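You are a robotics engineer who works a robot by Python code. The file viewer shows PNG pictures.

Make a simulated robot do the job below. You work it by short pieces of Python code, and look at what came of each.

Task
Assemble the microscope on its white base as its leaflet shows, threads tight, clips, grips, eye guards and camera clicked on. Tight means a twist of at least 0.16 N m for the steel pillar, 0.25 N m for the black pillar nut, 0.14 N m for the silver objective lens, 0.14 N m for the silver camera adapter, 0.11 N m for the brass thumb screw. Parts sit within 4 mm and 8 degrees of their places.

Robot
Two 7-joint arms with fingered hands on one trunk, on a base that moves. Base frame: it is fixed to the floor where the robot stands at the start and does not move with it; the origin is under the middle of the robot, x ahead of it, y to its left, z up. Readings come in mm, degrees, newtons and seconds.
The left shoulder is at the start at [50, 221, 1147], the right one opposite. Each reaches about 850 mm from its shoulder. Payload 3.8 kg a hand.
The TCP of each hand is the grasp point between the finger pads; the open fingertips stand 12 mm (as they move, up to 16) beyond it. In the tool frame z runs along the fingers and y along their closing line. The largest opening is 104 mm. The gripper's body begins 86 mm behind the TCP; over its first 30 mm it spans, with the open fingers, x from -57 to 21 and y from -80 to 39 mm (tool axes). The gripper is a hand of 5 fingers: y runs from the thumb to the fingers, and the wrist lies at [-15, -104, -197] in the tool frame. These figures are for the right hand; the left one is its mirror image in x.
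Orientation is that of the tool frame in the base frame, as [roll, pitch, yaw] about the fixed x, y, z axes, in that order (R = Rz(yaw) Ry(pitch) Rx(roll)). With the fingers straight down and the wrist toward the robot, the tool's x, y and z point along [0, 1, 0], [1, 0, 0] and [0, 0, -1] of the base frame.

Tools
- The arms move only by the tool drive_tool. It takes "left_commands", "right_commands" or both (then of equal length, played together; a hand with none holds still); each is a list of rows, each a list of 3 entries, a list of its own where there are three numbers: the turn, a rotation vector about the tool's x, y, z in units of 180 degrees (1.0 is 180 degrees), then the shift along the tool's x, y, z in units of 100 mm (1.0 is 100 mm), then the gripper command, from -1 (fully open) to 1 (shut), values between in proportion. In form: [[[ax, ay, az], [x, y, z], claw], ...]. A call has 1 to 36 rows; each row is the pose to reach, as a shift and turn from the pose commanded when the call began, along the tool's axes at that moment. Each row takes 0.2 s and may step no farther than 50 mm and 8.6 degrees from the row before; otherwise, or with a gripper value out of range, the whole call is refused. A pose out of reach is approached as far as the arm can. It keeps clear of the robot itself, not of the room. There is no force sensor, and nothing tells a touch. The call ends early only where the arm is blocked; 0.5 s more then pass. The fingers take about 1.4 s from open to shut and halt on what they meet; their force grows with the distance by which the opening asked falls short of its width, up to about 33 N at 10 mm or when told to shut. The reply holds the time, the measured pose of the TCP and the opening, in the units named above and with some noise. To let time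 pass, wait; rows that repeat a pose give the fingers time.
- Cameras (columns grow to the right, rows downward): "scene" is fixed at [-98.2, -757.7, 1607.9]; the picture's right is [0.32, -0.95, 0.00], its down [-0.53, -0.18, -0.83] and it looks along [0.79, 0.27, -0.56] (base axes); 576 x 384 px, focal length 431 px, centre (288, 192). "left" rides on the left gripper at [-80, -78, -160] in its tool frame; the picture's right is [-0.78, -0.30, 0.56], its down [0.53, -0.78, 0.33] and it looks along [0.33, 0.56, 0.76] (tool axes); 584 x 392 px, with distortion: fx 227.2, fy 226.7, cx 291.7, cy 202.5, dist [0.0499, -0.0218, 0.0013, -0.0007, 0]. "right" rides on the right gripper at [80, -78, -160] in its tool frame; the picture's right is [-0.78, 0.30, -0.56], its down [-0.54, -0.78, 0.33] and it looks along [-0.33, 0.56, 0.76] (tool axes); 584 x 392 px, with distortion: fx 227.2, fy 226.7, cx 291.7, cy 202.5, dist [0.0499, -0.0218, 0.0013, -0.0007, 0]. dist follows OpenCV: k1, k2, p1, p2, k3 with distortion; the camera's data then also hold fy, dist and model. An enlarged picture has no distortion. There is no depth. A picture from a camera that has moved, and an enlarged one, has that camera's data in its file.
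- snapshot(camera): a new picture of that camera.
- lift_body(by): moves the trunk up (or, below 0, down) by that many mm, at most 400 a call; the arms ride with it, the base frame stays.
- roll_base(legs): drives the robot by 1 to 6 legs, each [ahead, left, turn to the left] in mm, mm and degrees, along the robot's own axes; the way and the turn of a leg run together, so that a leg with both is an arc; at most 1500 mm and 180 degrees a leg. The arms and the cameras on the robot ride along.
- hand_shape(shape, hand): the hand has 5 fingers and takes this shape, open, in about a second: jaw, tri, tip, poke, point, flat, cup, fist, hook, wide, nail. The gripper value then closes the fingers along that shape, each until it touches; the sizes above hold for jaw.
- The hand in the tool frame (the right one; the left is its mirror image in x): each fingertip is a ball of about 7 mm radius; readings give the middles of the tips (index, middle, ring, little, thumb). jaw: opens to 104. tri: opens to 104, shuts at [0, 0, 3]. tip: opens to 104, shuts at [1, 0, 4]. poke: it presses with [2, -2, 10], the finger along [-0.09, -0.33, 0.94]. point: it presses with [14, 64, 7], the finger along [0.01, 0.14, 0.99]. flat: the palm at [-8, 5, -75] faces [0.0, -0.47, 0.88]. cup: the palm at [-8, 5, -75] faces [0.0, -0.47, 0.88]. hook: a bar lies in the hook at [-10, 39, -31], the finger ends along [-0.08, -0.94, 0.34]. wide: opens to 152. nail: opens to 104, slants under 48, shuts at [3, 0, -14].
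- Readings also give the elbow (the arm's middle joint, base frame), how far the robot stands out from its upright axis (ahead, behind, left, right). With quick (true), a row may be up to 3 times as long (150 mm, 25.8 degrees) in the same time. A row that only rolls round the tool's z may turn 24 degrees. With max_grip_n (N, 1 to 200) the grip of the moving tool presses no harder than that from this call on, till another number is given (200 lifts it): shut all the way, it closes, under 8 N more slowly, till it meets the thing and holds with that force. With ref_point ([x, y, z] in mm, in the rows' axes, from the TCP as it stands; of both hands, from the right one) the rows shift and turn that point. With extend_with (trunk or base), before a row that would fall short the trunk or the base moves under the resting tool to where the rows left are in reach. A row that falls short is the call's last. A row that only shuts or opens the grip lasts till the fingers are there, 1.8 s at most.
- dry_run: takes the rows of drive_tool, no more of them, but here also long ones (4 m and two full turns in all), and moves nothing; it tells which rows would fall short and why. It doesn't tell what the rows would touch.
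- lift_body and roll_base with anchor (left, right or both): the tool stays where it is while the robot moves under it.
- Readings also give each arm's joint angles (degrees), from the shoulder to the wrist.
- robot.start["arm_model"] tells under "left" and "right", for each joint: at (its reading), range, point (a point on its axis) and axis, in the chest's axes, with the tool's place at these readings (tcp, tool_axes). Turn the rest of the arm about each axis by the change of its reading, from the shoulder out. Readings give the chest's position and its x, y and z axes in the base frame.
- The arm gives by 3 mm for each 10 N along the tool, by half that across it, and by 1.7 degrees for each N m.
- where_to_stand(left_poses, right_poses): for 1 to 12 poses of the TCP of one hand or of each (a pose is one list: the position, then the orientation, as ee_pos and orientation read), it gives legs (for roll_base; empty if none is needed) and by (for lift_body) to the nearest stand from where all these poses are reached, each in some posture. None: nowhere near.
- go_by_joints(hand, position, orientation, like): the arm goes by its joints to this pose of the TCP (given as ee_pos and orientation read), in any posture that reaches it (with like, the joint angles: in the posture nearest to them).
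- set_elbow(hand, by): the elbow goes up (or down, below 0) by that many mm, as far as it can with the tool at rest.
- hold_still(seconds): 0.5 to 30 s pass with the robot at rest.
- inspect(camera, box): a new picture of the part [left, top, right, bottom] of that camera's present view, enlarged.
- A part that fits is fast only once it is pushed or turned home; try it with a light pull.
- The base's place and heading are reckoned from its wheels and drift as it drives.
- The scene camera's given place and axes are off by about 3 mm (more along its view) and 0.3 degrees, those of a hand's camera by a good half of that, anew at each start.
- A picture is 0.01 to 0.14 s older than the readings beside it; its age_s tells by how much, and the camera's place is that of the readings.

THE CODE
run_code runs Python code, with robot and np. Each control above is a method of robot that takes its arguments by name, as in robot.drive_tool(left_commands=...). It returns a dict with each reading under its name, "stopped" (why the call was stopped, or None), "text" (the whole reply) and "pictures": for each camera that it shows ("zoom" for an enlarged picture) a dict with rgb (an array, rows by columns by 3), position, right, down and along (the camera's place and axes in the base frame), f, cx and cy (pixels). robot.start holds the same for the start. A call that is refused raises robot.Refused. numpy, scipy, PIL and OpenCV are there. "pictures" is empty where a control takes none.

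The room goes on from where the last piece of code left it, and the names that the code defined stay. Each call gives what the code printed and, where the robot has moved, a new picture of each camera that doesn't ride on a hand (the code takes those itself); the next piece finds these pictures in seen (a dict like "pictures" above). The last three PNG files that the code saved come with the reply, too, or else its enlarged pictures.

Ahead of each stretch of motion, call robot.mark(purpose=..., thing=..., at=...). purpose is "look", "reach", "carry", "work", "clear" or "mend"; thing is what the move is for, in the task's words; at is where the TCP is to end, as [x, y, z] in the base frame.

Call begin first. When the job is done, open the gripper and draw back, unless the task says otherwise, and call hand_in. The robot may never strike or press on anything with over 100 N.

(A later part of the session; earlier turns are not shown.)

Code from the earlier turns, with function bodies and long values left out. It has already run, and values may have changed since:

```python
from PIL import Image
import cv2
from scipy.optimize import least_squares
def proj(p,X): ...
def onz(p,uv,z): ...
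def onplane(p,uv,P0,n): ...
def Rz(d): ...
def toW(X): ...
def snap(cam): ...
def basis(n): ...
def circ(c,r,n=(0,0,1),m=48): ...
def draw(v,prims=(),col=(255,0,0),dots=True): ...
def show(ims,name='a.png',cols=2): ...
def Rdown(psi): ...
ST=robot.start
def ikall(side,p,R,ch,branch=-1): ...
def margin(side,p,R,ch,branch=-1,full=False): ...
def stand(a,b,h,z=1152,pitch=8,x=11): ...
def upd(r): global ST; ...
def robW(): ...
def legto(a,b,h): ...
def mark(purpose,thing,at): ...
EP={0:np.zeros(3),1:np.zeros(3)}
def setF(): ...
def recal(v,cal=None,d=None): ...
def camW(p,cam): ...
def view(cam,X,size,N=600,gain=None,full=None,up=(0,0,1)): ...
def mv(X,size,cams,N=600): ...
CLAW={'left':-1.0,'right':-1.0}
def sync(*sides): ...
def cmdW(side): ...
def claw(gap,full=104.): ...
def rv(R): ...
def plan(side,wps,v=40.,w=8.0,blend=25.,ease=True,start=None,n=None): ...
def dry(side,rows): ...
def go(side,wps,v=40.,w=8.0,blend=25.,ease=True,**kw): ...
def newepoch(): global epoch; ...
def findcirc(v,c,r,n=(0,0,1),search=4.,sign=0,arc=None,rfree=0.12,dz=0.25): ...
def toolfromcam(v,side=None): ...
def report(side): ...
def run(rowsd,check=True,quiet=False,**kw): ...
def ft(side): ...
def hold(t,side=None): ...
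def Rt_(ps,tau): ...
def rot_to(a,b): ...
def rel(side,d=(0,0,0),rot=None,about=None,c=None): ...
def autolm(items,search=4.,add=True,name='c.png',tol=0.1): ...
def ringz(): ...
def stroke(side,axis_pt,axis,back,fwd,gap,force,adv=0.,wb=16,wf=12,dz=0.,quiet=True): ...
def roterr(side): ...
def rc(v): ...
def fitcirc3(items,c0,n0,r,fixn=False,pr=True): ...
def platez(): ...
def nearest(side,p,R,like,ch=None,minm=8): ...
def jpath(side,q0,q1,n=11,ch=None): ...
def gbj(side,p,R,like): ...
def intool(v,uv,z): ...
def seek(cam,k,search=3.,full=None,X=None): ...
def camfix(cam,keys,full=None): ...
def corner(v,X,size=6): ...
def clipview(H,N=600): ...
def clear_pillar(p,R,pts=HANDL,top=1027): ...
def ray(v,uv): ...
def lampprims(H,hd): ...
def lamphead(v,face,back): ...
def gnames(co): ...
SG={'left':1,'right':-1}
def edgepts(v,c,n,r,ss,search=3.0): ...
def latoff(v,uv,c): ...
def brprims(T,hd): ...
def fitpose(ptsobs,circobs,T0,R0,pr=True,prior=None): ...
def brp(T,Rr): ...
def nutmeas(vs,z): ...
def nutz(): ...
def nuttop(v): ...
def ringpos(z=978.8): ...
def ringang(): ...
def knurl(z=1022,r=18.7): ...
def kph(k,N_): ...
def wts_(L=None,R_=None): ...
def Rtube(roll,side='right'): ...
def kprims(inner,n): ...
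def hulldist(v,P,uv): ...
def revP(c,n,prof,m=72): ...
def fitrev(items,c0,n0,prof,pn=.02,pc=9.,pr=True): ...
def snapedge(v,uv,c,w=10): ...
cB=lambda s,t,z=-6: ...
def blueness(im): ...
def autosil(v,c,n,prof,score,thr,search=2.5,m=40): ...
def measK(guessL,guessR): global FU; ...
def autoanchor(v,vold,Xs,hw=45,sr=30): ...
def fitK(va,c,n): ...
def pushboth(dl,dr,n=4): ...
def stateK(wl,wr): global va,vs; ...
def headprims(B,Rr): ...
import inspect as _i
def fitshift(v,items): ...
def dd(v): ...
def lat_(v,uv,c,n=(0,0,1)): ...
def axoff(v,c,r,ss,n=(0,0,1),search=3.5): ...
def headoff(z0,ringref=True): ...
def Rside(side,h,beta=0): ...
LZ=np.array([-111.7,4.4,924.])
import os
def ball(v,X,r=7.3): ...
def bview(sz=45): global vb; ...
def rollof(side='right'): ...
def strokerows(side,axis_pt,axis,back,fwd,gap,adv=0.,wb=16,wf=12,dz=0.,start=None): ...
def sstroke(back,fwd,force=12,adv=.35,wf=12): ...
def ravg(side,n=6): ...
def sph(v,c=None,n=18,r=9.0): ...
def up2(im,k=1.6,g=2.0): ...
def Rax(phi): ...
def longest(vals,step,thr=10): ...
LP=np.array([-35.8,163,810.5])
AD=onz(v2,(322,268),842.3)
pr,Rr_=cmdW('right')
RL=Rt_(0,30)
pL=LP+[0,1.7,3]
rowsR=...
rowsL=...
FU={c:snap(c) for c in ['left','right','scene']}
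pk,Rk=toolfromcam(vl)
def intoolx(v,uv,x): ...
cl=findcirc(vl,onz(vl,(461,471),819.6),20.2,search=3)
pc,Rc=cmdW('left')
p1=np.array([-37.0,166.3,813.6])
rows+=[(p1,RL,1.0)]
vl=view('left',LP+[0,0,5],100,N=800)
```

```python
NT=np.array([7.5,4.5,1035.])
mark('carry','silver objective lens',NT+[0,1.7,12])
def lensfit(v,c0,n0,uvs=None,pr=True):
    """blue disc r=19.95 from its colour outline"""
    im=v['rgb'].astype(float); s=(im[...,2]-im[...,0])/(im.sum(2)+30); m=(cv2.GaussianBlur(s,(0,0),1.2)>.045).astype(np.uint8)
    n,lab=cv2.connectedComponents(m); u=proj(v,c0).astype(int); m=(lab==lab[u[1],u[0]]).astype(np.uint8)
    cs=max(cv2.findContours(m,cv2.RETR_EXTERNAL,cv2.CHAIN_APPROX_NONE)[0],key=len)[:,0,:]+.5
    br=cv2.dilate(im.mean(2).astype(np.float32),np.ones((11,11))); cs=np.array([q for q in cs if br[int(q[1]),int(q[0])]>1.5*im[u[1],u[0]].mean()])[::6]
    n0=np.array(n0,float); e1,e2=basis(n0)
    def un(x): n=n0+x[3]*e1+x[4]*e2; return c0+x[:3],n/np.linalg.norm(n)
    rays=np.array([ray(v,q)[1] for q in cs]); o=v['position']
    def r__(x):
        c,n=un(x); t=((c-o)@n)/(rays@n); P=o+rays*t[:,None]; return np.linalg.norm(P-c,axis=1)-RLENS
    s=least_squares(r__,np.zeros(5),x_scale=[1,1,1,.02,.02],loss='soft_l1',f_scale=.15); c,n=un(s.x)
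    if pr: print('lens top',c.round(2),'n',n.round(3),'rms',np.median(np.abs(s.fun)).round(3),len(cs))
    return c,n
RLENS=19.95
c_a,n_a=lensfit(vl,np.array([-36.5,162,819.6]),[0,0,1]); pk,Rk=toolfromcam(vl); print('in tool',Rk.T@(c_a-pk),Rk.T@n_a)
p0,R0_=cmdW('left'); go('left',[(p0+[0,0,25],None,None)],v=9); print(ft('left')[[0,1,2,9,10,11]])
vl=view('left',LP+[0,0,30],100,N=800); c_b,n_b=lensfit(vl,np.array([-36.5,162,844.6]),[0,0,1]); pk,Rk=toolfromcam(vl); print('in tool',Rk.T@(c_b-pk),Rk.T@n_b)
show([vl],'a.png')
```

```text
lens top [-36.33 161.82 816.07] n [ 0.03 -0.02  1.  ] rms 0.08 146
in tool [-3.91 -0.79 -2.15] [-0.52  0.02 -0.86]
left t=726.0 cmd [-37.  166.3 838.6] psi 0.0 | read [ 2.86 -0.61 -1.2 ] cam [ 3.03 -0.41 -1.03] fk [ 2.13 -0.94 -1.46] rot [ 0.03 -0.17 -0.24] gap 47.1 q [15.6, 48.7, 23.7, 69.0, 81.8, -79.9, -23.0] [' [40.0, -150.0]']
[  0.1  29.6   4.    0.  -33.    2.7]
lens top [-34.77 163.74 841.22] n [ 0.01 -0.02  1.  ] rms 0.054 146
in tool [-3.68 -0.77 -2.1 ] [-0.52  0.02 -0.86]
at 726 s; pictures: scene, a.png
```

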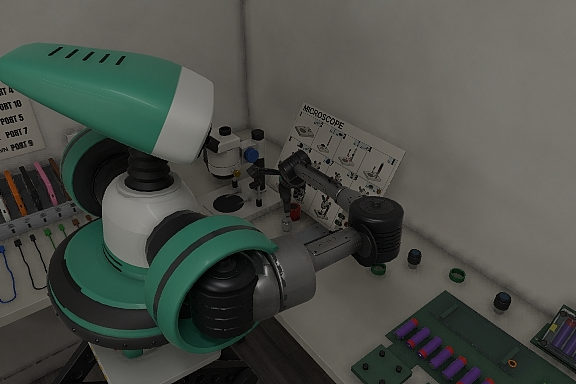

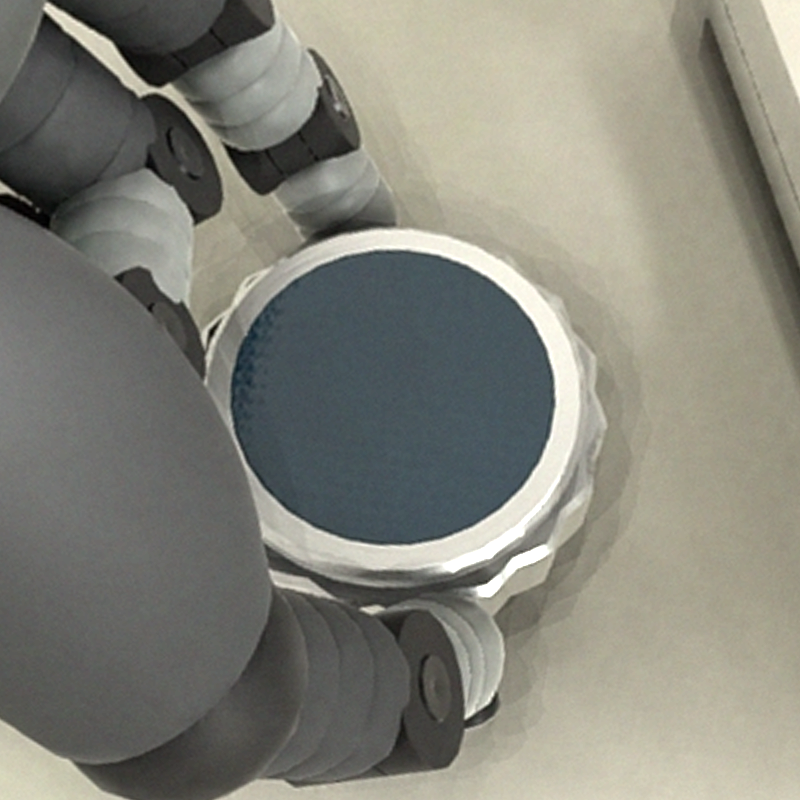

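```python
RLENS=19.6
pN=np.array([7.5,6.5,1047.1])
go('left',[([-15,140,1000],None,None),([3,70,1075],None,None),(pN+[-1.0,1,14],None,None),(pN+[-1.0,1,6],None,None)],v=[35,35,25,6],blend=30)
FU={c:snap(c) for c in ['left','right','scene']}
vv=mv(NT+[0,0,12],100,['left','scene'],N=800); pk,Rk=toolfromcam(vv[0]); c_b,n_b=lensfit(vv[0],pk+[-.7,-2,6.5],[0,0,1]); print('in tool',Rk.T@(c_b-pk),Rk.T@n_b)
show([draw(v,[circ(NT,19,[0,0,1]),circ(NT+[0,0,6],27,[0,0,1]),circ(NT+[0,0,24],19.6,[0,0,1])]) for v in vv],'a.png')
```

```text
left t=729.2 cmd [   6.5    7.5 1053.1] psi -0.0 | read [ 5.12 -1.35 -0.3 ] cam [ 4.38 -0.84 -1.57] fk [ 4.21 -2.   -2.09] rot [-0.07 -0.14 -0.25] gap 47.0 q [34.7, 55.4, 9.2, 99.1, 80.3, -88.0, 19.7] [' [90.0, -140.0]']
lens top [   7.99    4.97 1059.97] n [ 0.01 -0.01  1.  ] rms 0.037 146
in tool [-5.72 -2.85 -6.45] [-0.51  0.01 -0.86]
at 729 s; pictures: scene, a.png
```

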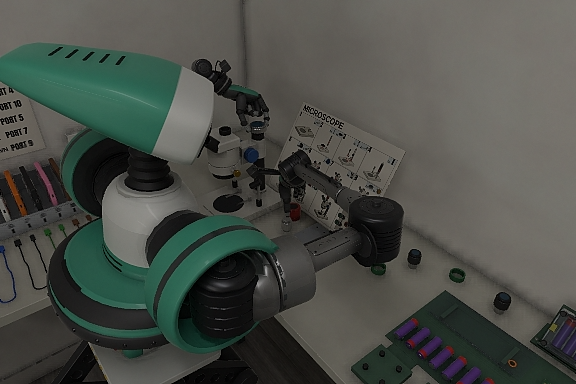

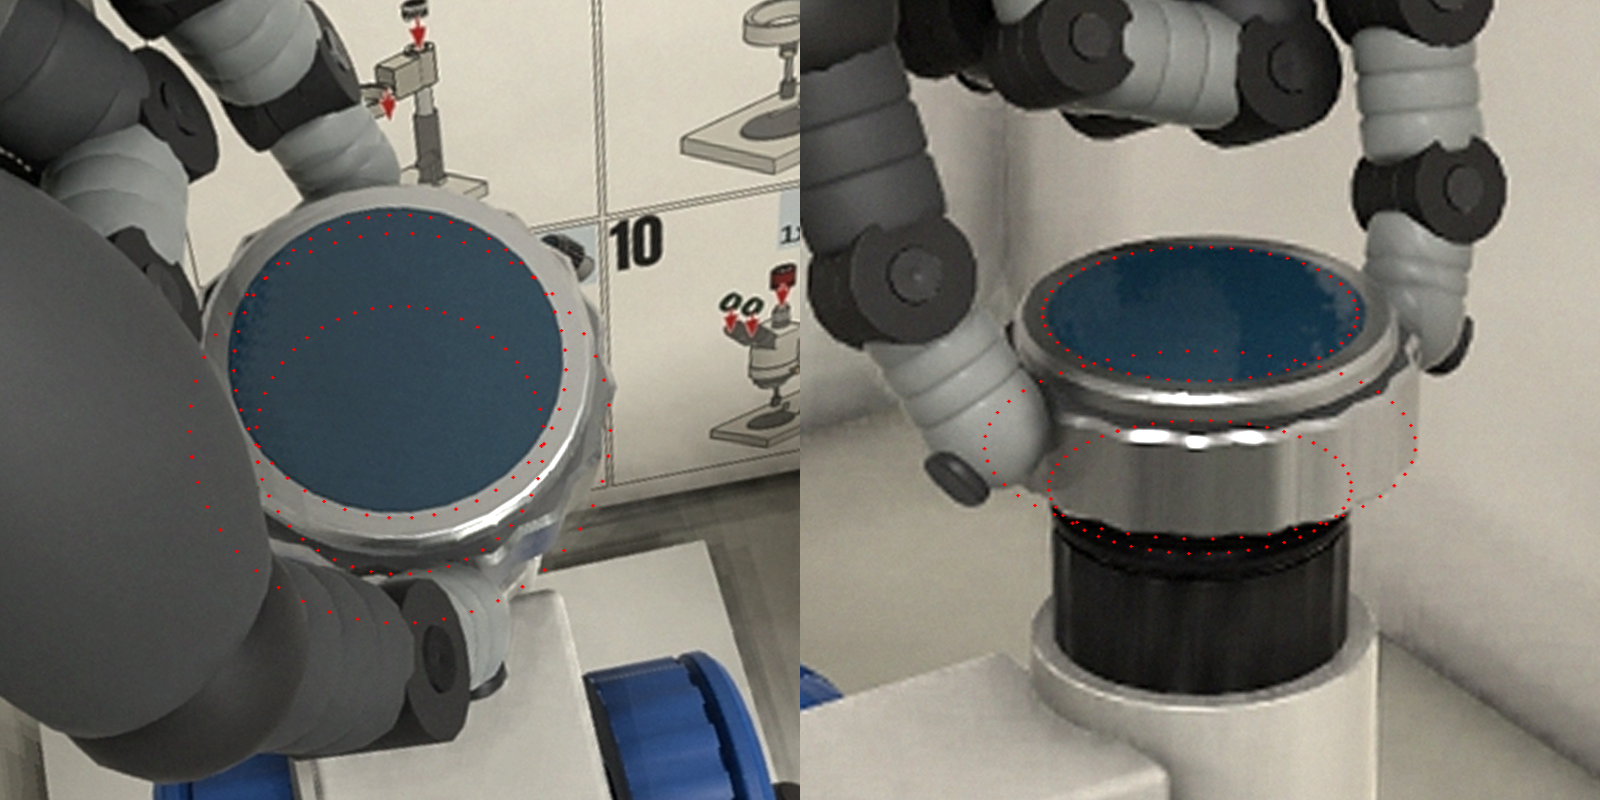

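```python
p0,R0_=cmdW('left'); p1=p0+[-.5,0,-6.3]
rows=plan('left',[(p1,None,None)],v=4); rows+=[(p1,R0_,1.0),(p1,R0_,claw(66))]
run({'left':rows})
mark('reach','silver objective lens',NT+[0,4,8])
R88=Rt_(0,88); p2=np.array([p1[0]+1,8.3+1.0,1043.5])
go('left',[(p2,R88,None)],w=8)
FU={c:snap(c) for c in ['left','right','scene']}
vv=mv(NT+[0,0,10],110,['left','scene'],N=800); pk,Rk=toolfromcam(vv[0]); print(np.array(ST['left_fingertips']))
show([draw(v,[circ(NT,19,[0,0,1]),circ(NT+[0,0,1.1],27,[0,0,1]),circ(NT+[0,0,18],19.6,[0,0,1])]) for v in vv],'a.png')
```

```text
left t=731.7 cmd [   6.     7.5 1046.8] psi -0.0 | read [ 1.43 -1.73 -0.2 ] cam [ 1.84 -1.   -1.87] fk [ 1.96 -1.52 -1.72] rot [-0.04 -0.07 -0.22] gap 69.0 q [32.8, 55.2, 10.4, 99.9, 80.1, -87.6, 19.5] [' [90.0, -150.0]']
left t=733.9 cmd [   7.     9.3 1043.5] psi 0.0 | read [ 2.35 -0.46  1.  ] cam [ 2.03 -1.06 -1.11] fk [ 1.34 -1.54 -1.36] rot [-0.16  0.14 -0.03] gap 69.0 q [26.3, 33.4, 27.8, 80.5, 106.6, -86.2, 21.8] [' [80.0, -90.0]']
[[  0.5  40.2   4. ]
 [  8.6  -3.8 -46.6]
 [ 24.9  -6.1 -55.7]
 [ 36.1  -7.6 -62. ]
 [ -0.1 -41.    2.9]]
at 734 s; pictures: scene, a.png
```

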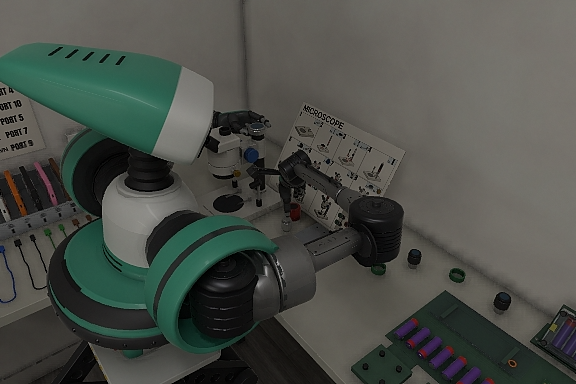

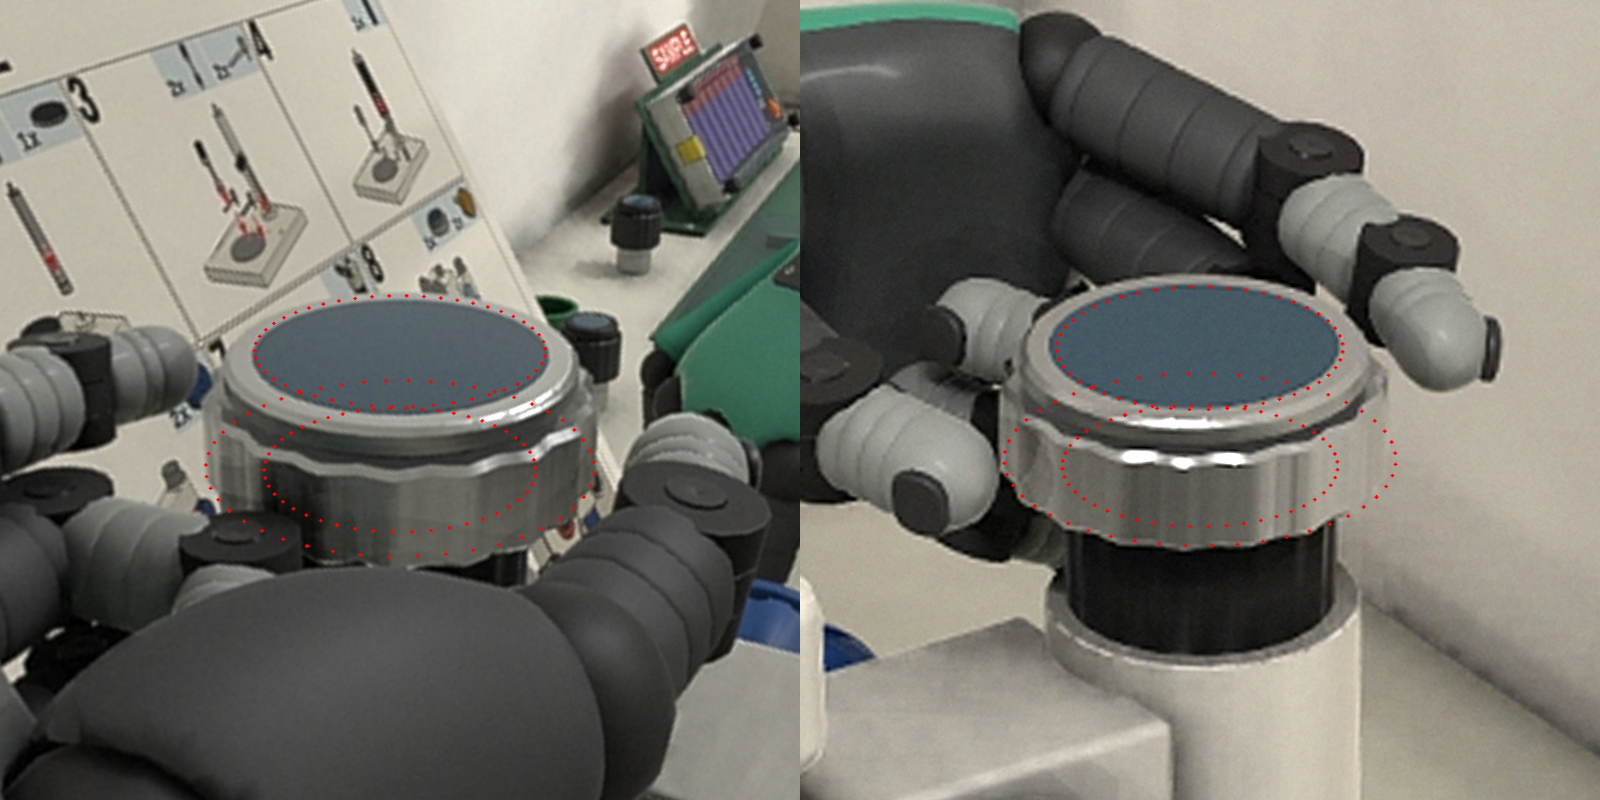

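```python
p0,R0_=cmdW('left'); p1=p0+[-1.5,0,0]
run({'left':[(p1,R0_,1.0)]},max_grip_n=12); hold(.5); print(ft('left')[[0,1,2,9,10,11]])
vl=view('left',NT+[0,0,10],80,N=800); pk,Rk=toolfromcam(vl); c_a,n_a=lensfit(vl,NT+[0,0,18],[0,0,1]); print('in tool',Rk.T@(c_a-pk),Rk.T@n_a)
mark('carry','silver objective lens',LZ+[0,0,2])
go('left',[(p1+[0,3,10],None,None)],v=5); print(ft('left')[[0,1,2,9,10,11]])
vl2=view('left',NT+[0,3,20],80,N=800); pk,Rk=toolfromcam(vl2); c_b,n_b=lensfit(vl2,NT+[0,3,28],[0,0,1]); print('in tool',Rk.T@(c_b-pk),Rk.T@n_b)
show([vl2,view('scene',NT+[0,3,20],100,N=800)],'a.png')
```

```text
left t=734.6 cmd [   5.5    9.3 1043.5] psi 0.0 | read [ 1.99 -0.73 -0.7 ] cam [ 3.48 -0.93 -0.57] fk [ 1.74 -1.14 -1.52] rot [-0.08  0.05 -0.1 ] gap 59.3 q [26.1, 33.4, 28.0, 80.7, 106.6, -86.3, 21.8] [' [80.0, -90.0]']
[ -0.4  30.8   4.1  -0.4 -33.2   2.7]
lens top [   8.27    4.08 1052.31] n [ 0.   -0.01  1.  ] rms 0.07 111
in tool [-9.53 -0.83  3.94] [-1.    0.   -0.02]
left t=736.4 cmd [   5.5   12.3 1053.5] psi 0.0 | read [ 2.66 -0.4  -0.1 ] cam [ 2.62 -1.1  -0.44] fk [ 2.37 -0.8  -1.1 ] rot [-0.02  0.07 -0.05] gap 46.4 q [27.1, 34.3, 27.9, 80.6, 106.8, -86.5, 22.9] [' [80.0, -90.0]']
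[ -0.1  30.2   4.    0.2 -31.    3.3]
lens top [   7.29    7.13 1062.07] n [ 0.01 -0.01  1.  ] rms 0.084 105
in tool [-9.16 -0.84  3.75] [-1.    0.01 -0.02]
at 736 s; pictures: scene, a.png
```

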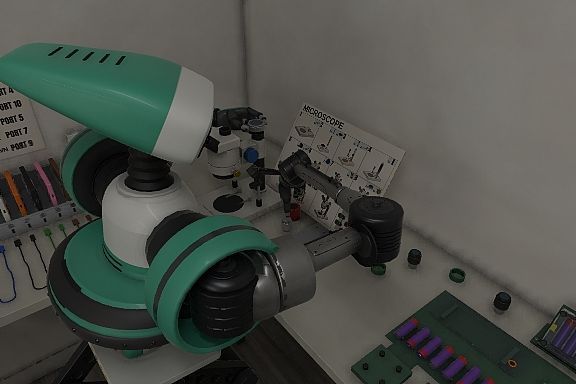

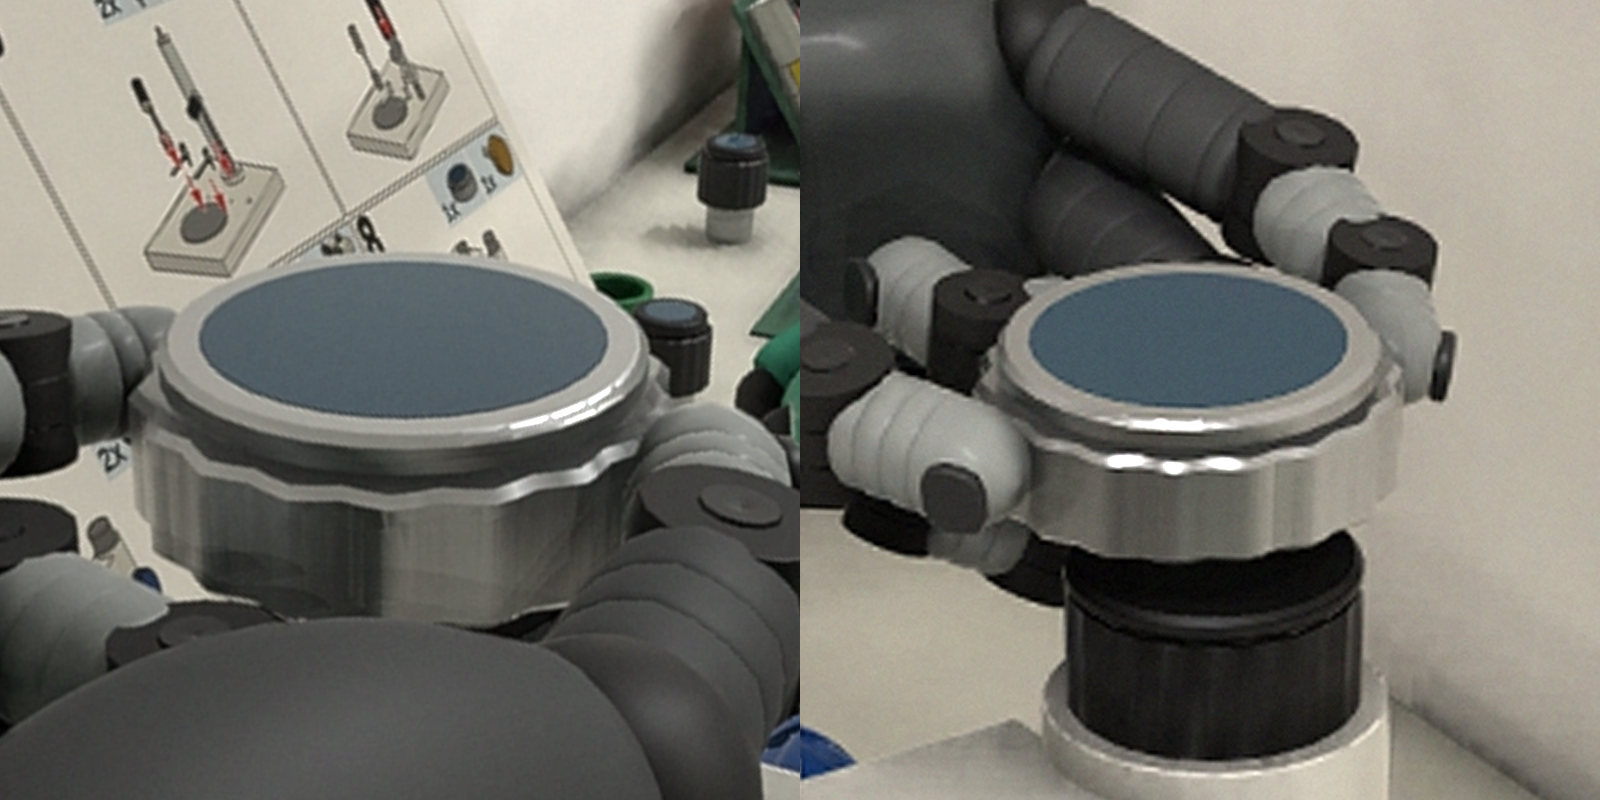

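```python
mark('mend','silver objective lens',NT+[0,4,5])
p2=p1+[0,0,-3.7]
rows=plan('left',[(p1+[0,0,-.3],None,None)],v=5); rows+=[(p1+[0,0,-.3],R88,claw(61)),(p2,R88,claw(61)),(p2,R88,claw(61)),(p2,R88,1.0)]
run({'left':rows},max_grip_n=12); hold(.8); print(ft('left')[[0,1,2,9,10,11]])
vl=view('left',NT+[0,0,10],80,N=800); pk,Rk=toolfromcam(vl); c_a,n_a=lensfit(vl,NT+[0,0,18],[0,0,1]); print('in tool',Rk.T@(c_a-pk),Rk.T@n_a)
mark('carry','silver objective lens',LZ+[0,0,2])
go('left',[(p2+[0,3,10],None,None)],v=5); print(ft('left')[[0,1,2,9,10,11]])
vl2=view('left',NT+[0,3,20],80,N=800); pk,Rk=toolfromcam(vl2); c_b,n_b=lensfit(vl2,NT+[0,3,28],[0,0,1]); print('in tool',Rk.T@(c_b-pk),Rk.T@n_b)
show([vl2,view('scene',NT+[0,3,20],100,N=800)],'a.png')
```

```text
left t=740.2 cmd [   5.5    9.3 1039.8] psi 0.0 | read [ 2.96 -1.29 -0.5 ] cam [ 3.46 -0.51 -0.08] fk [ 3.14 -1.55 -1.18] rot [-0.09  0.12 -0.08] gap 46.2 q [26.2, 33.2, 27.8, 80.2, 106.5, -86.3, 21.3] [' [80.0, -90.0]']
[ -0.1  30.2   4.    0.2 -31.    3.3]
lens top [   8.01    5.52 1052.46] n [-0.   -0.01  1.  ] rms 0.062 94
in tool [-12.84  -0.98   2.84] [-1.   -0.   -0.03]
left t=742.0 cmd [   5.5   12.3 1049.8] psi 0.0 | read [2.   1.32 0.  ] cam [ 2.51 -0.09 -0.74] fk [ 1.96 -0.18 -1.47] rot [-0.03  0.05 -0.12] gap 45.9 q [26.9, 34.1, 28.0, 80.2, 106.8, -86.7, 22.4] [' [80.0, -90.0]']
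[ -0.1  30.2   4.    0.2 -31.    3.3]
lens top [   6.91    9.14 1061.72] n [-0.01 -0.01  1.  ] rms 0.076 107
in tool [-12.76  -1.1    2.62] [-1.   -0.01 -0.03]
at 742 s; pictures: scene, a.png
```

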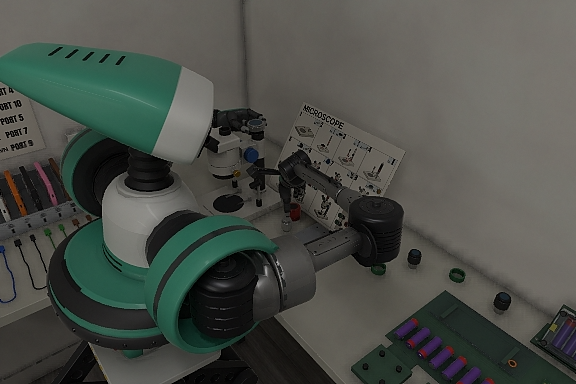

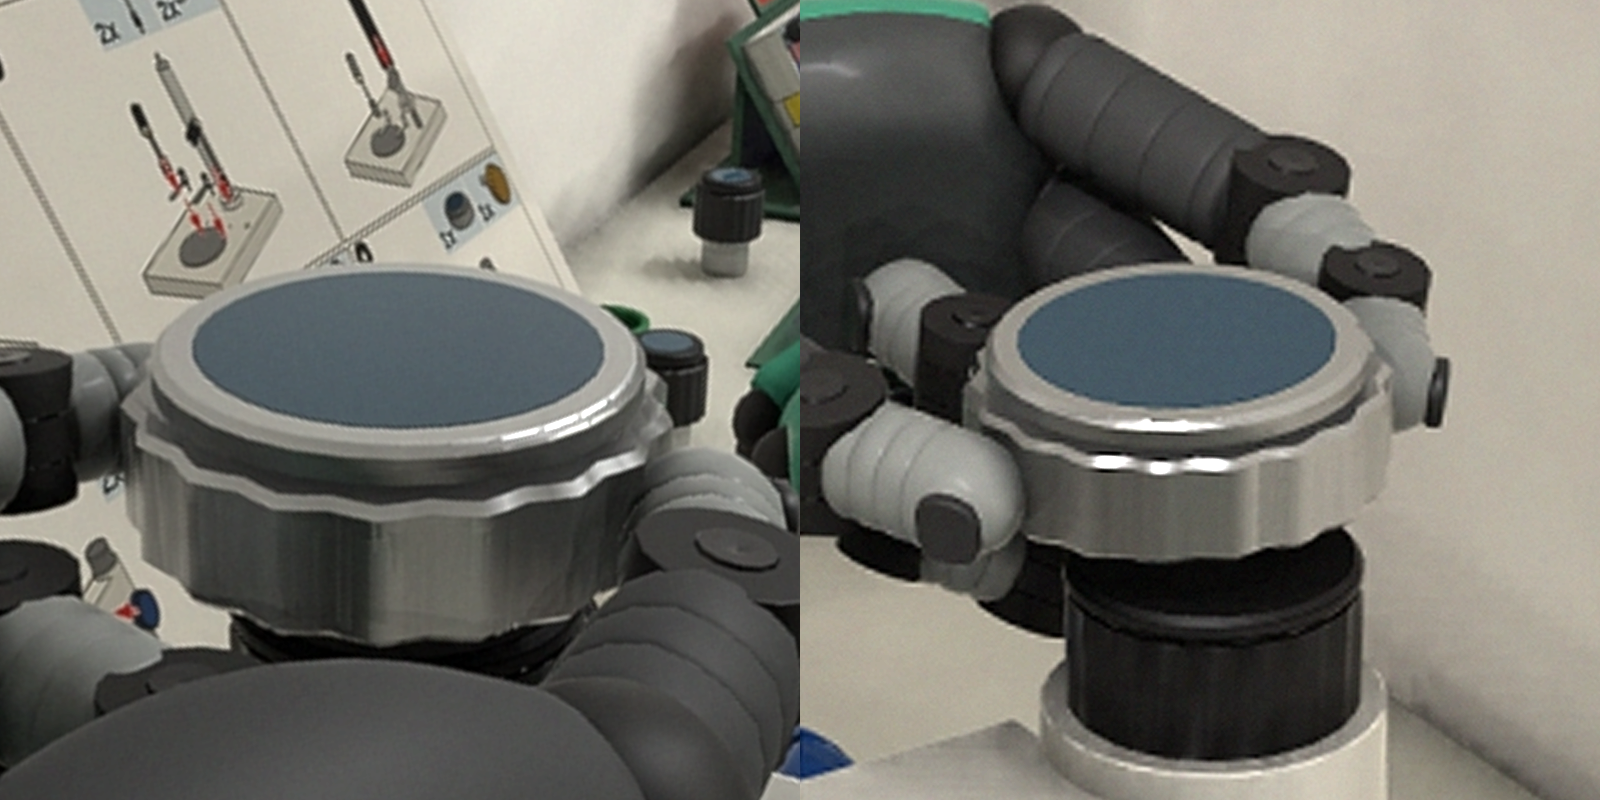

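```python
S_=snap('scene'); z=camW(robot.inspect(camera='scene',box=[0,90,150,330])['pictures']['zoom'],'scene')
im=np.ascontiguousarray(np.clip(z['rgb']*2.0,0,255).astype(np.uint8)); z2=dict(z); z2['rgb']=cv2.resize(im,None,fx=2.5,fy=2.5); z2['f']*=2.5; z2['cx']*=2.5; z2['cy']*=2.5
gr=[np.array([[a_,b_,801.5] for a_ in(-900,-250)]) for b_ in range(-50,451,100)]+[np.array([[a_,b_,801.5] for b_ in(-50,450)]) for a_ in range(-800,-249,100)]
Image.fromarray(draw(z2,gr)).save('a.png'); print(z2['rgb'].shape)
for b_ in range(-50,451,100): print(b_,proj(z2,np.array([-600,b_,801.5])).round(),end=' ')
for a_ in range(-800,-249,100): print(a_,proj(z2,np.array([a_,150,801.5])).round(),end=' ')
print(os.listdir('pics')[:40])
```

```text
(960, 1440, 3)
-50 [285. 805.] 50 [242. 714.] 150 [203. 634.] 250 [169. 562.] 350 [138. 497.] 450 [110. 438.] -800 [-132.  762.] -700 [ 43. 695.] -600 [203. 634.] -500 [351. 578.] -400 [487. 525.] -300 [612. 477.] ['1530_scene.json', '2211_right.json', '2163_right.json', '1725_zoom.png', '1297_scene.json', '011_zoom.png', '1131_zoom.json', '645_scene.json', '1554_left.json', '1369_zoom.json', '2050_zoom.png', '1073_zoom.json', '1919_zoom.png', '1147_zoom.png', '001_scene.png', '408_zoom.png', '122_zoom.png', '681_zoom.json', '1212_left.png', '944_zoom.png', '1323_scene.json', '2221_scene.json', '482_scene.json', '2017_zoom.png', '1906_zoom.png', '196_zoom.json', '1571_left.json', '1909_zoom.json', '050_zoom.json', '277_zoom.json', '162_left.png', '1033_scene.json', '2047_scene.png', '511_scene.json', '1037_scene.json', '351_scene.json', '1034_left.png', '534_zoom.png', '484_zoom.json', '1076_zoom.json']
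at 742 s; pictures: a.png
```

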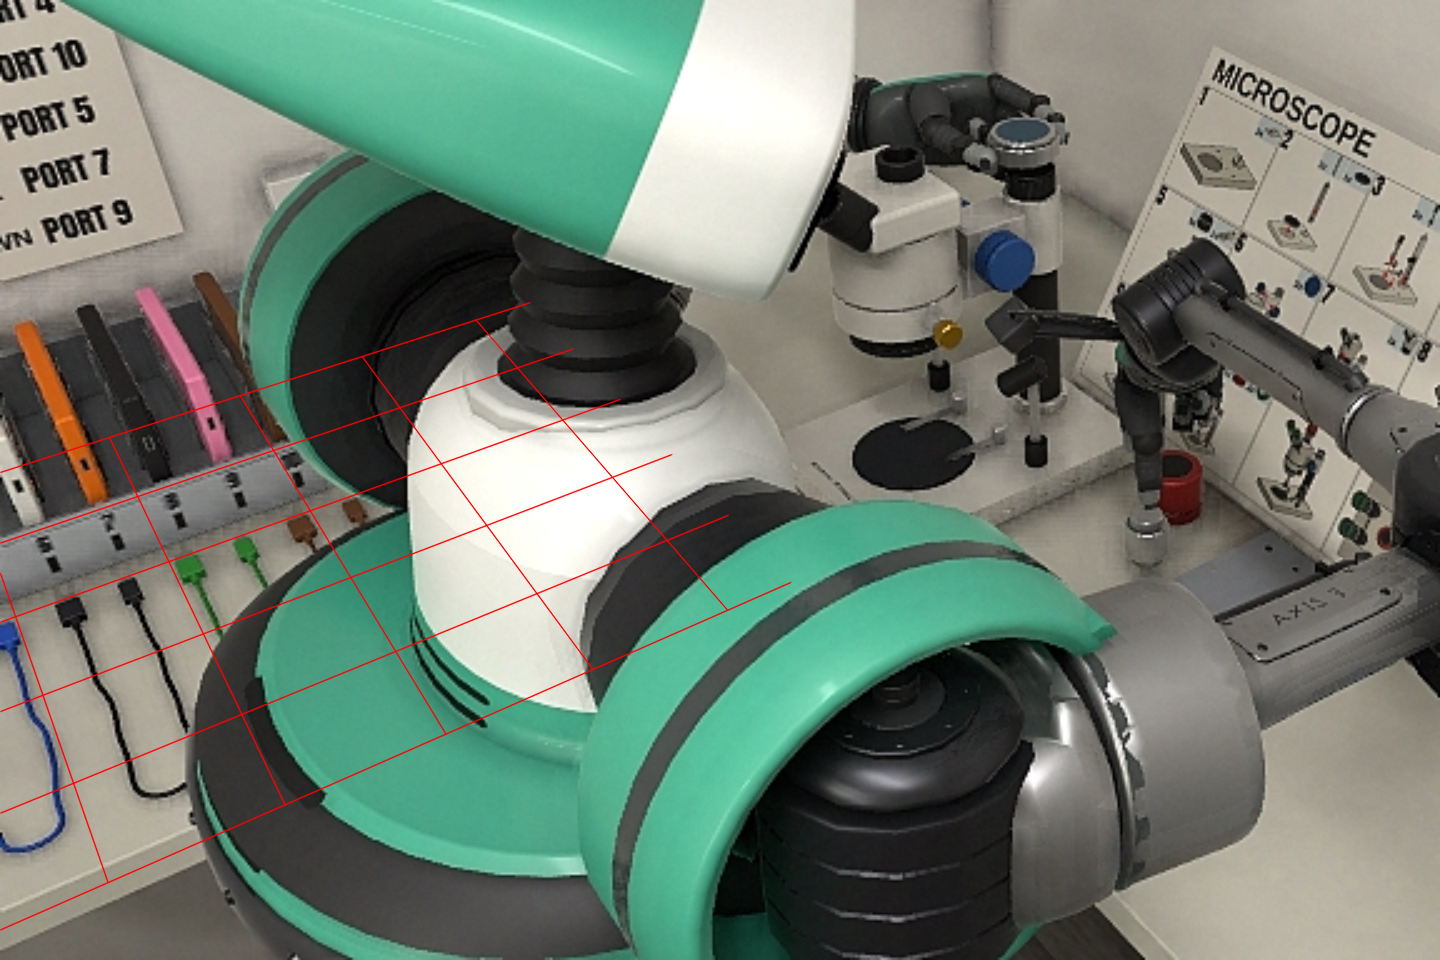

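```python
def Rl(h,beta=2): return Rside('left',h,beta)
pW=np.array([-195,85,912.])
rows=plan('left',[([-5,120,1045],Rl(-85),None),([-120,140,975],Rl(-60),None),(pW,Rl(-40),None)],v=[30,35,28],w=7,blend=45)
print(len(rows),dry('left',rows).split('\n')[0])
for p,R,c in rows: print(p.round(),'wr',(p+R@[15,-104,-197]).round(),'thumb',(p+R@[0,-50,-20]).round(),'low',(p+R@[58,20,-60]).round())
ch2=stand(-548,-449,45); q=nearest('left',pW,Rl(-40),np.array(ST['left_joint angles']))[1]; qr=np.array(ST['right_joint angles']); pr,Rr_=cmdW('right')
for u in np.linspace(0,1,5):
    c_=stand(-497.7-50*u,-363-86*u,.9+44*u); r_=nearest('left',pW,Rl(-40),q,ch=c_,minm=10); q=r_[1]; r2=nearest('right',pr,Rr_,qr,ch=c_,minm=10); qr=r2[1]; print(round(u,2),q.round(),r_[2].round(),round(r_[3]),'|',qr.round(),r2[2].round(),round(r2[3]))
print(legto(-548,-449,45))
```

```text
14 every row is in reach
[   5.   21. 1049.] wr [-101.  218. 1041.] thumb [ -45.   41. 1050.] low [ 24.  83. 994.]
[   2.   45. 1048.] wr [-107.  240. 1040.] thumb [ -48.   64. 1049.] low [ 21. 108. 992.]
[  -0.   73. 1047.] wr [-114.  265. 1039.] thumb [ -51.   91. 1048.] low [ 16. 136. 991.]
[  -6.   98. 1044.] wr [-124.  287. 1036.] thumb [ -57.  114. 1045.] low [ 10. 161. 988.]
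[ -19.  116. 1037.] wr [-145.  299. 1029.] thumb [ -71.  130. 1037.] low [ -6. 180. 981.]
[ -41.  126. 1023.] wr [-186.  296. 1015.] thumb [ -94.  135. 1024.] low [-35. 191. 967.]
[ -68.  131. 1006.] wr [-230.  284.  998.] thumb [-122.  134. 1007.] low [-69. 196. 951.]
[-96. 135. 990.] wr [-273.  271.  981.] thumb [-149.  132.  990.] low [-103.  200.  934.]
[-120.  132.  973.] wr [-310.  249.  965.] thumb [-174.  124.  973.] low [-135.  196.  917.]
[-139.  125.  959.] wr [-338.  226.  950.] thumb [-192.  112.  959.] low [-159.  187.  903.]
[-157.  113.  944.] wr [-363.  198.  936.] thumb [-208.   96.  945.] low [-181.  173.  888.]
[-174.  100.  929.] wr [-387.  168.  921.] thumb [-224.   79.  930.] low [-203.  158.  874.]
[-190.   89.  917.] wr [-406.  142.  908.] thumb [-238.   65.  917.] low [-223.  145.  861.]
[-195.   85.  912.] wr [-413.  132.  904.] thumb [-242.   60.  913.] low [-230.  140.  856.]
0.0 [-25.  -5.  60. 119. 110. -57.   8.] [-597. -141.  892.] 11 | [ 94.   9. -96.  90.  65. -51.  35.] [-152. -598. 1122.] 32
0.25 [-13.   3.  48. 114.  99. -58.  13.] [-600. -137.  869.] 23 | [ 95.  20. -97.  95.  62. -52.  42.] [-123. -603. 1127.] 34
0.5 [ -1.   9.  34. 105.  92. -58.  15.] [-603. -134.  860.] 31 | [ 96.  31. -98. 100.  60. -54.  47.] [ -97. -604. 1132.] 44
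0.75 [ 14.  10.  20.  93.  88. -58.  14.] [-605. -133.  865.] 31 | [ 97.  44. -99. 105.  58. -54.  51.] [ -78. -604. 1136.] 39
1.0 [ 29.   7.   8.  76.  87. -58.   9.] [-604. -136.  887.] 24 | [  98.   57. -100.  109.   57.  -55.   54.] [ -64. -603. 1141.] 35
[-81.8399763424025, -61.273790570179905, 44.08929990421439]
at 742 s; pictures: scene
```

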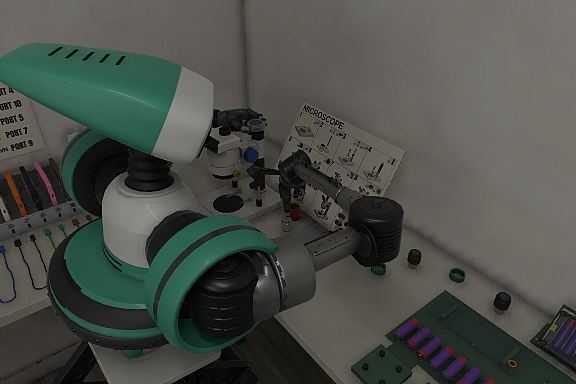

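```python
pW=np.array([-190,100,950.])
rows=plan('left',[([-5,120,1045],Rl(-85),None),([-120,145,995],Rl(-62),None),(pW,Rl(-45),None)],v=[30,35,28],w=7,blend=45)
run({'left':rows}); print(toW(ST['left_elbow']),ft('left')[[0,1,2,9,10,11]])
vl2=view('left',pW+[0,0,5],80,N=800); pk,Rk=toolfromcam(vl2); c_b,n_b=lensfit(vl2,pk+Rk@[-12.8,-1,2.7],[0,0,1]); print('in tool',Rk.T@(c_b-pk),Rk.T@n_b)
FU={c:snap(c) for c in ['left','right','scene']}; show([up2(FU['left']['rgb']),up2(FU['right']['rgb'])],'a.png')
```

```text
left t=745.1 cmd [-190.  100.  950.] psi 45.0 | read [ 2.03 -0.05 -2.  ] cam [ 2.06  1.61 -2.2 ] fk [ 1.02  0.58 -3.57] rot [-0.08  0.1  -0.02] gap 45.9 q [-11.8, -1.4, 68.6, 116.6, 101.2, -72.3, 17.4] [' [160.0, -190.0]']
[-542.62 -121.61  871.9 ] [ -0.1  30.2   4.   -0.8 -31.8   2.3]
lens top [-186.42   98.8   960.77] n [0.01 0.   1.  ] rms 0.07 45
in tool [-13.07  -0.93   2.63] [-1.    0.01 -0.03]
at 745 s; pictures: scene, a.png
```

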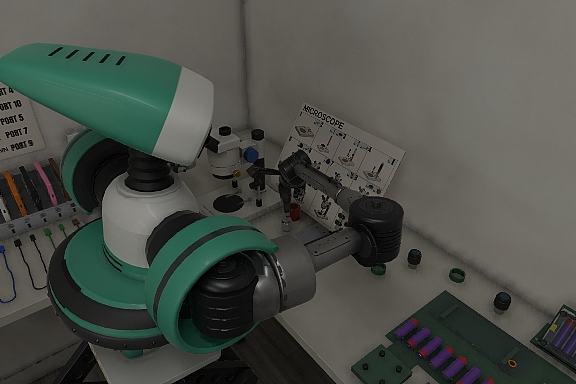

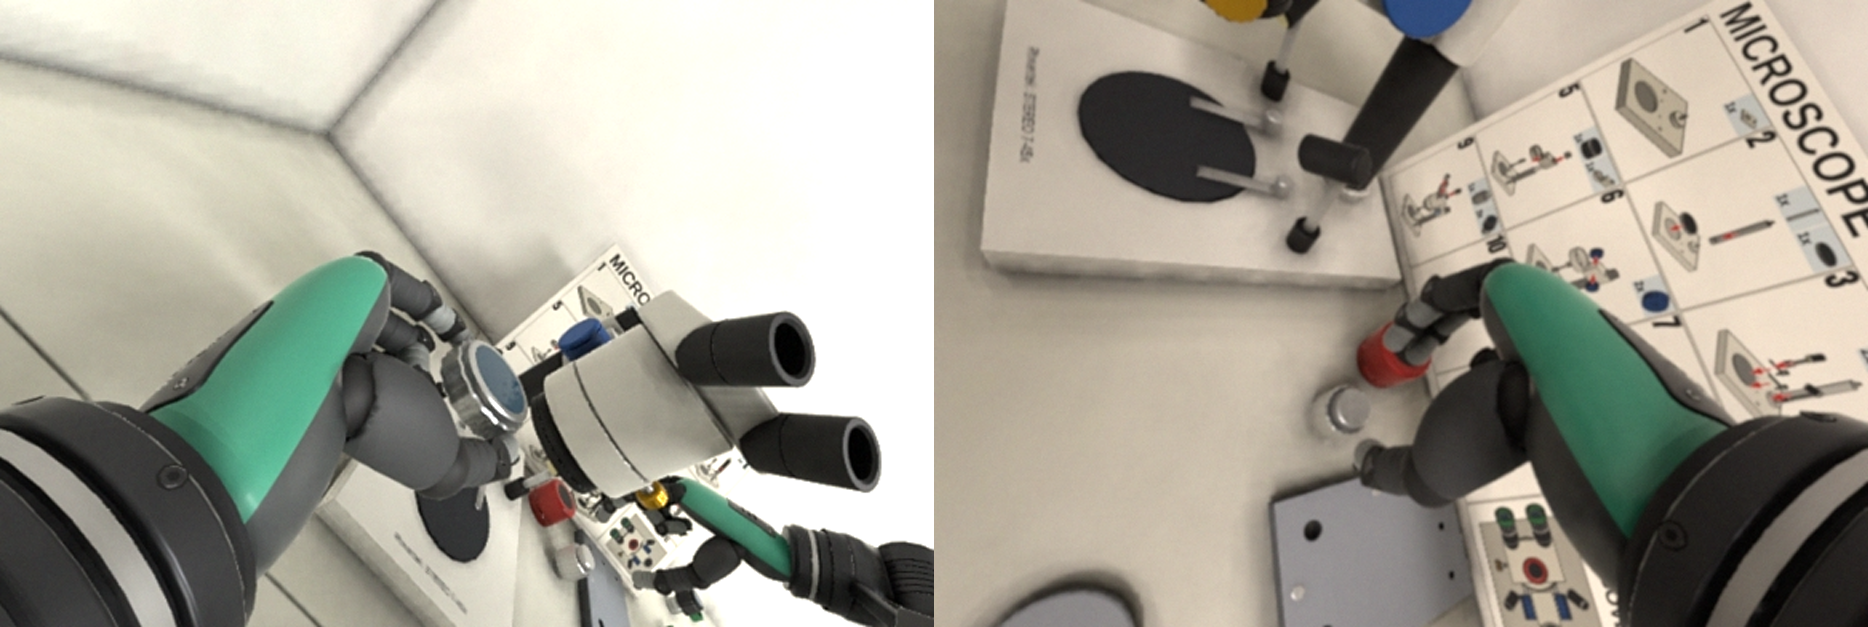

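```python
for h in(-45,-20,0,20,40):
    Q,el,m=ikall('left',LZ,Rl(h),ch2,-1); 
    print(h,'best',[x.round() for x in margin('left',LZ,Rl(h),ch2,full=True)])
    for zt in(900,950,1000,1050,1100):
        ok=(m>0)&(el[:,1]>-330)
        i=np.argmin(np.abs(el[:,2]-zt)+1e3*~ok); print('    ',el[i].round(),Q[i].round(),m[i].round())
FU0=dict(FU)
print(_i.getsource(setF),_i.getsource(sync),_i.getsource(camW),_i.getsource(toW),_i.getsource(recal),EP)
```

```text
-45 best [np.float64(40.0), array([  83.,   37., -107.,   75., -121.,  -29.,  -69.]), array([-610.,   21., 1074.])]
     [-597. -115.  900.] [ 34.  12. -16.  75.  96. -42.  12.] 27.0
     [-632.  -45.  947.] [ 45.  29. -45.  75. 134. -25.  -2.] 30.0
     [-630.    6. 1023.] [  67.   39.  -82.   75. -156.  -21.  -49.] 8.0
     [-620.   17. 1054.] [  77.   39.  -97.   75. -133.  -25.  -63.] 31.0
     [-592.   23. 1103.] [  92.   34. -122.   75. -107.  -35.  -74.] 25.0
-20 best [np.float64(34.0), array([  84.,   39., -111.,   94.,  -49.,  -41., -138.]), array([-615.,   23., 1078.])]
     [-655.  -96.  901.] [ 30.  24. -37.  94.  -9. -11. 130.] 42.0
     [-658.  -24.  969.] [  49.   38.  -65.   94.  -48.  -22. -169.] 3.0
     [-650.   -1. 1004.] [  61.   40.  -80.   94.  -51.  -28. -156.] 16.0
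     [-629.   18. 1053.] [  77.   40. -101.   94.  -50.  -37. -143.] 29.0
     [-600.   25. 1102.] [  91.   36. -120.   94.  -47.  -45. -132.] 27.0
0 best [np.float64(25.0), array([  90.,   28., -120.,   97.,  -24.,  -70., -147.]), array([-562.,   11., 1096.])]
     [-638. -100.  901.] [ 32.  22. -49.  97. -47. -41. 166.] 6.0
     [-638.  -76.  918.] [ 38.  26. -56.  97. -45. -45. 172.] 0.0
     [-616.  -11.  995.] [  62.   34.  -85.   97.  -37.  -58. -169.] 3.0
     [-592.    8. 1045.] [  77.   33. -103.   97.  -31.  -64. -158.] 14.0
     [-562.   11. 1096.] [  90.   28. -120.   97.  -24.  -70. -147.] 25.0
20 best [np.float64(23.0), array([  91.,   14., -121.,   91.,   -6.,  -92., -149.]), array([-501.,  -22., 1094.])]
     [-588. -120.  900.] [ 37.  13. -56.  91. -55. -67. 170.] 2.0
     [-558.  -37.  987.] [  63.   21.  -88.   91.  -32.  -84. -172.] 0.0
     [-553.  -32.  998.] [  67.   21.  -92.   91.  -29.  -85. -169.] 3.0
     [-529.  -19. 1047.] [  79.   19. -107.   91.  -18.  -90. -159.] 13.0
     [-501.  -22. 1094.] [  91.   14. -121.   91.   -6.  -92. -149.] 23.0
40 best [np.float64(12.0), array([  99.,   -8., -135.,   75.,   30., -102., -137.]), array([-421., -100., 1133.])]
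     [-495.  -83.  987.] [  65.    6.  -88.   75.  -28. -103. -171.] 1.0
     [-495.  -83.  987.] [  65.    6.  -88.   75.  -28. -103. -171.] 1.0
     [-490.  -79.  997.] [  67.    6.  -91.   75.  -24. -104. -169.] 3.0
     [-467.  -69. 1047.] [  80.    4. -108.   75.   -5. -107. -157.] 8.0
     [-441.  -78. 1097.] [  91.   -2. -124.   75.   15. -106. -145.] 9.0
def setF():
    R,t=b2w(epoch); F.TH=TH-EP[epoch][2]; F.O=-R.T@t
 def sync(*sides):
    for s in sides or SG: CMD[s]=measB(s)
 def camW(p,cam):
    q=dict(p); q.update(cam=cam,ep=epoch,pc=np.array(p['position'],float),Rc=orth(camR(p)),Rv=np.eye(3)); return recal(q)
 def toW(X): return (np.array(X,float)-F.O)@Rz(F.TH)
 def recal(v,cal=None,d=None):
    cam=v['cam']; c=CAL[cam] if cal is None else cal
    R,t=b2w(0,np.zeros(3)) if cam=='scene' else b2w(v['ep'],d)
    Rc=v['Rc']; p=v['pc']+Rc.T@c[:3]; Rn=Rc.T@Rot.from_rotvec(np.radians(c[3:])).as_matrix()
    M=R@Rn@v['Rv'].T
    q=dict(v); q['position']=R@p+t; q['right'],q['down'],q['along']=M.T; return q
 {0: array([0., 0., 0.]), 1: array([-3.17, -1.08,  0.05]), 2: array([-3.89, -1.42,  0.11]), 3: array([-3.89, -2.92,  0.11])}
at 745 s; pictures: none, as the robot has not moved
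```

```python
mark('carry','silver objective lens',pW)
pl0,Rl0=cmdW('left'); pr0,Rr0=cmdW('right')
r=upd(robot.roll_base(legs=[legto(-548,-449,45)],anchor='both')); print(r['stopped']); print(r['text'][:300])
newepoch(); print(robW())
for s in SG: report(s); print(toW(ST[s+'_elbow']))
print(cmdW('left')[0]-pl0,rv(cmdW('left')[1]@Rl0.T),cmdW('right')[0]-pr0,rv(cmdW('right')[1]@Rr0.T))
FU={c:snap(c) for c in ['left','right','scene']}; show([up2(FU['left']['rgb']),up2(FU['right']['rgb'])],'a.png')
```

```text
None
t: 751.7
left_ee_pos: [876.4, -107.9, 947.8]
left_orientation: [-176.5, 88.0, 104.6]
left_finger_gap: 46.3
left_shape: tip
left_fingertips: [[0.4, 29.7, 3.6], [9.0, -3.5, -58.8], [24.6, -3.5, -65.1], [37.5, -4.9, -70.6], [0.3, -31.7, 3.5]]
left_joint angles: [38.2, 6.1, 11.6, 68.9, 83.4, -67.1, 10.1
[-546.23 -444.6    44.91]
left t=751.7 cmd [-184.72  101.75  947.8 ] psi 44.7 | read [0. 0. 0.] cam [-0.91 -2.1   0.53] fk [-0.53 -1.33 -0.17] rot [-0.01 -0.07  0.02] gap 46.3 q [38.2, 6.1, 11.6, 68.9, 83.4, -67.1, 10.1] []
[-574.69 -110.38  914.4 ]
right t=751.7 cmd [ -27.42 -187.66  885.  ] psi 55.1 | read [0. 0. 0.] cam [1.99 0.33 0.16] fk [ 0.2   0.92 -0.15] rot [-0.04 -0.04 -0.02] gap 49.5 q [95.6, 57.4, -98.3, 109.1, 56.2, -55.2, 53.5] []
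[ -62.17 -604.   1137.5 ]
[ 5.28  1.75 -2.2 ] [-0.09  0.08 -0.29] [ 1.83 -2.3   0.  ] [0.09 0.3  0.11]
at 752 s; pictures: scene, a.png
```

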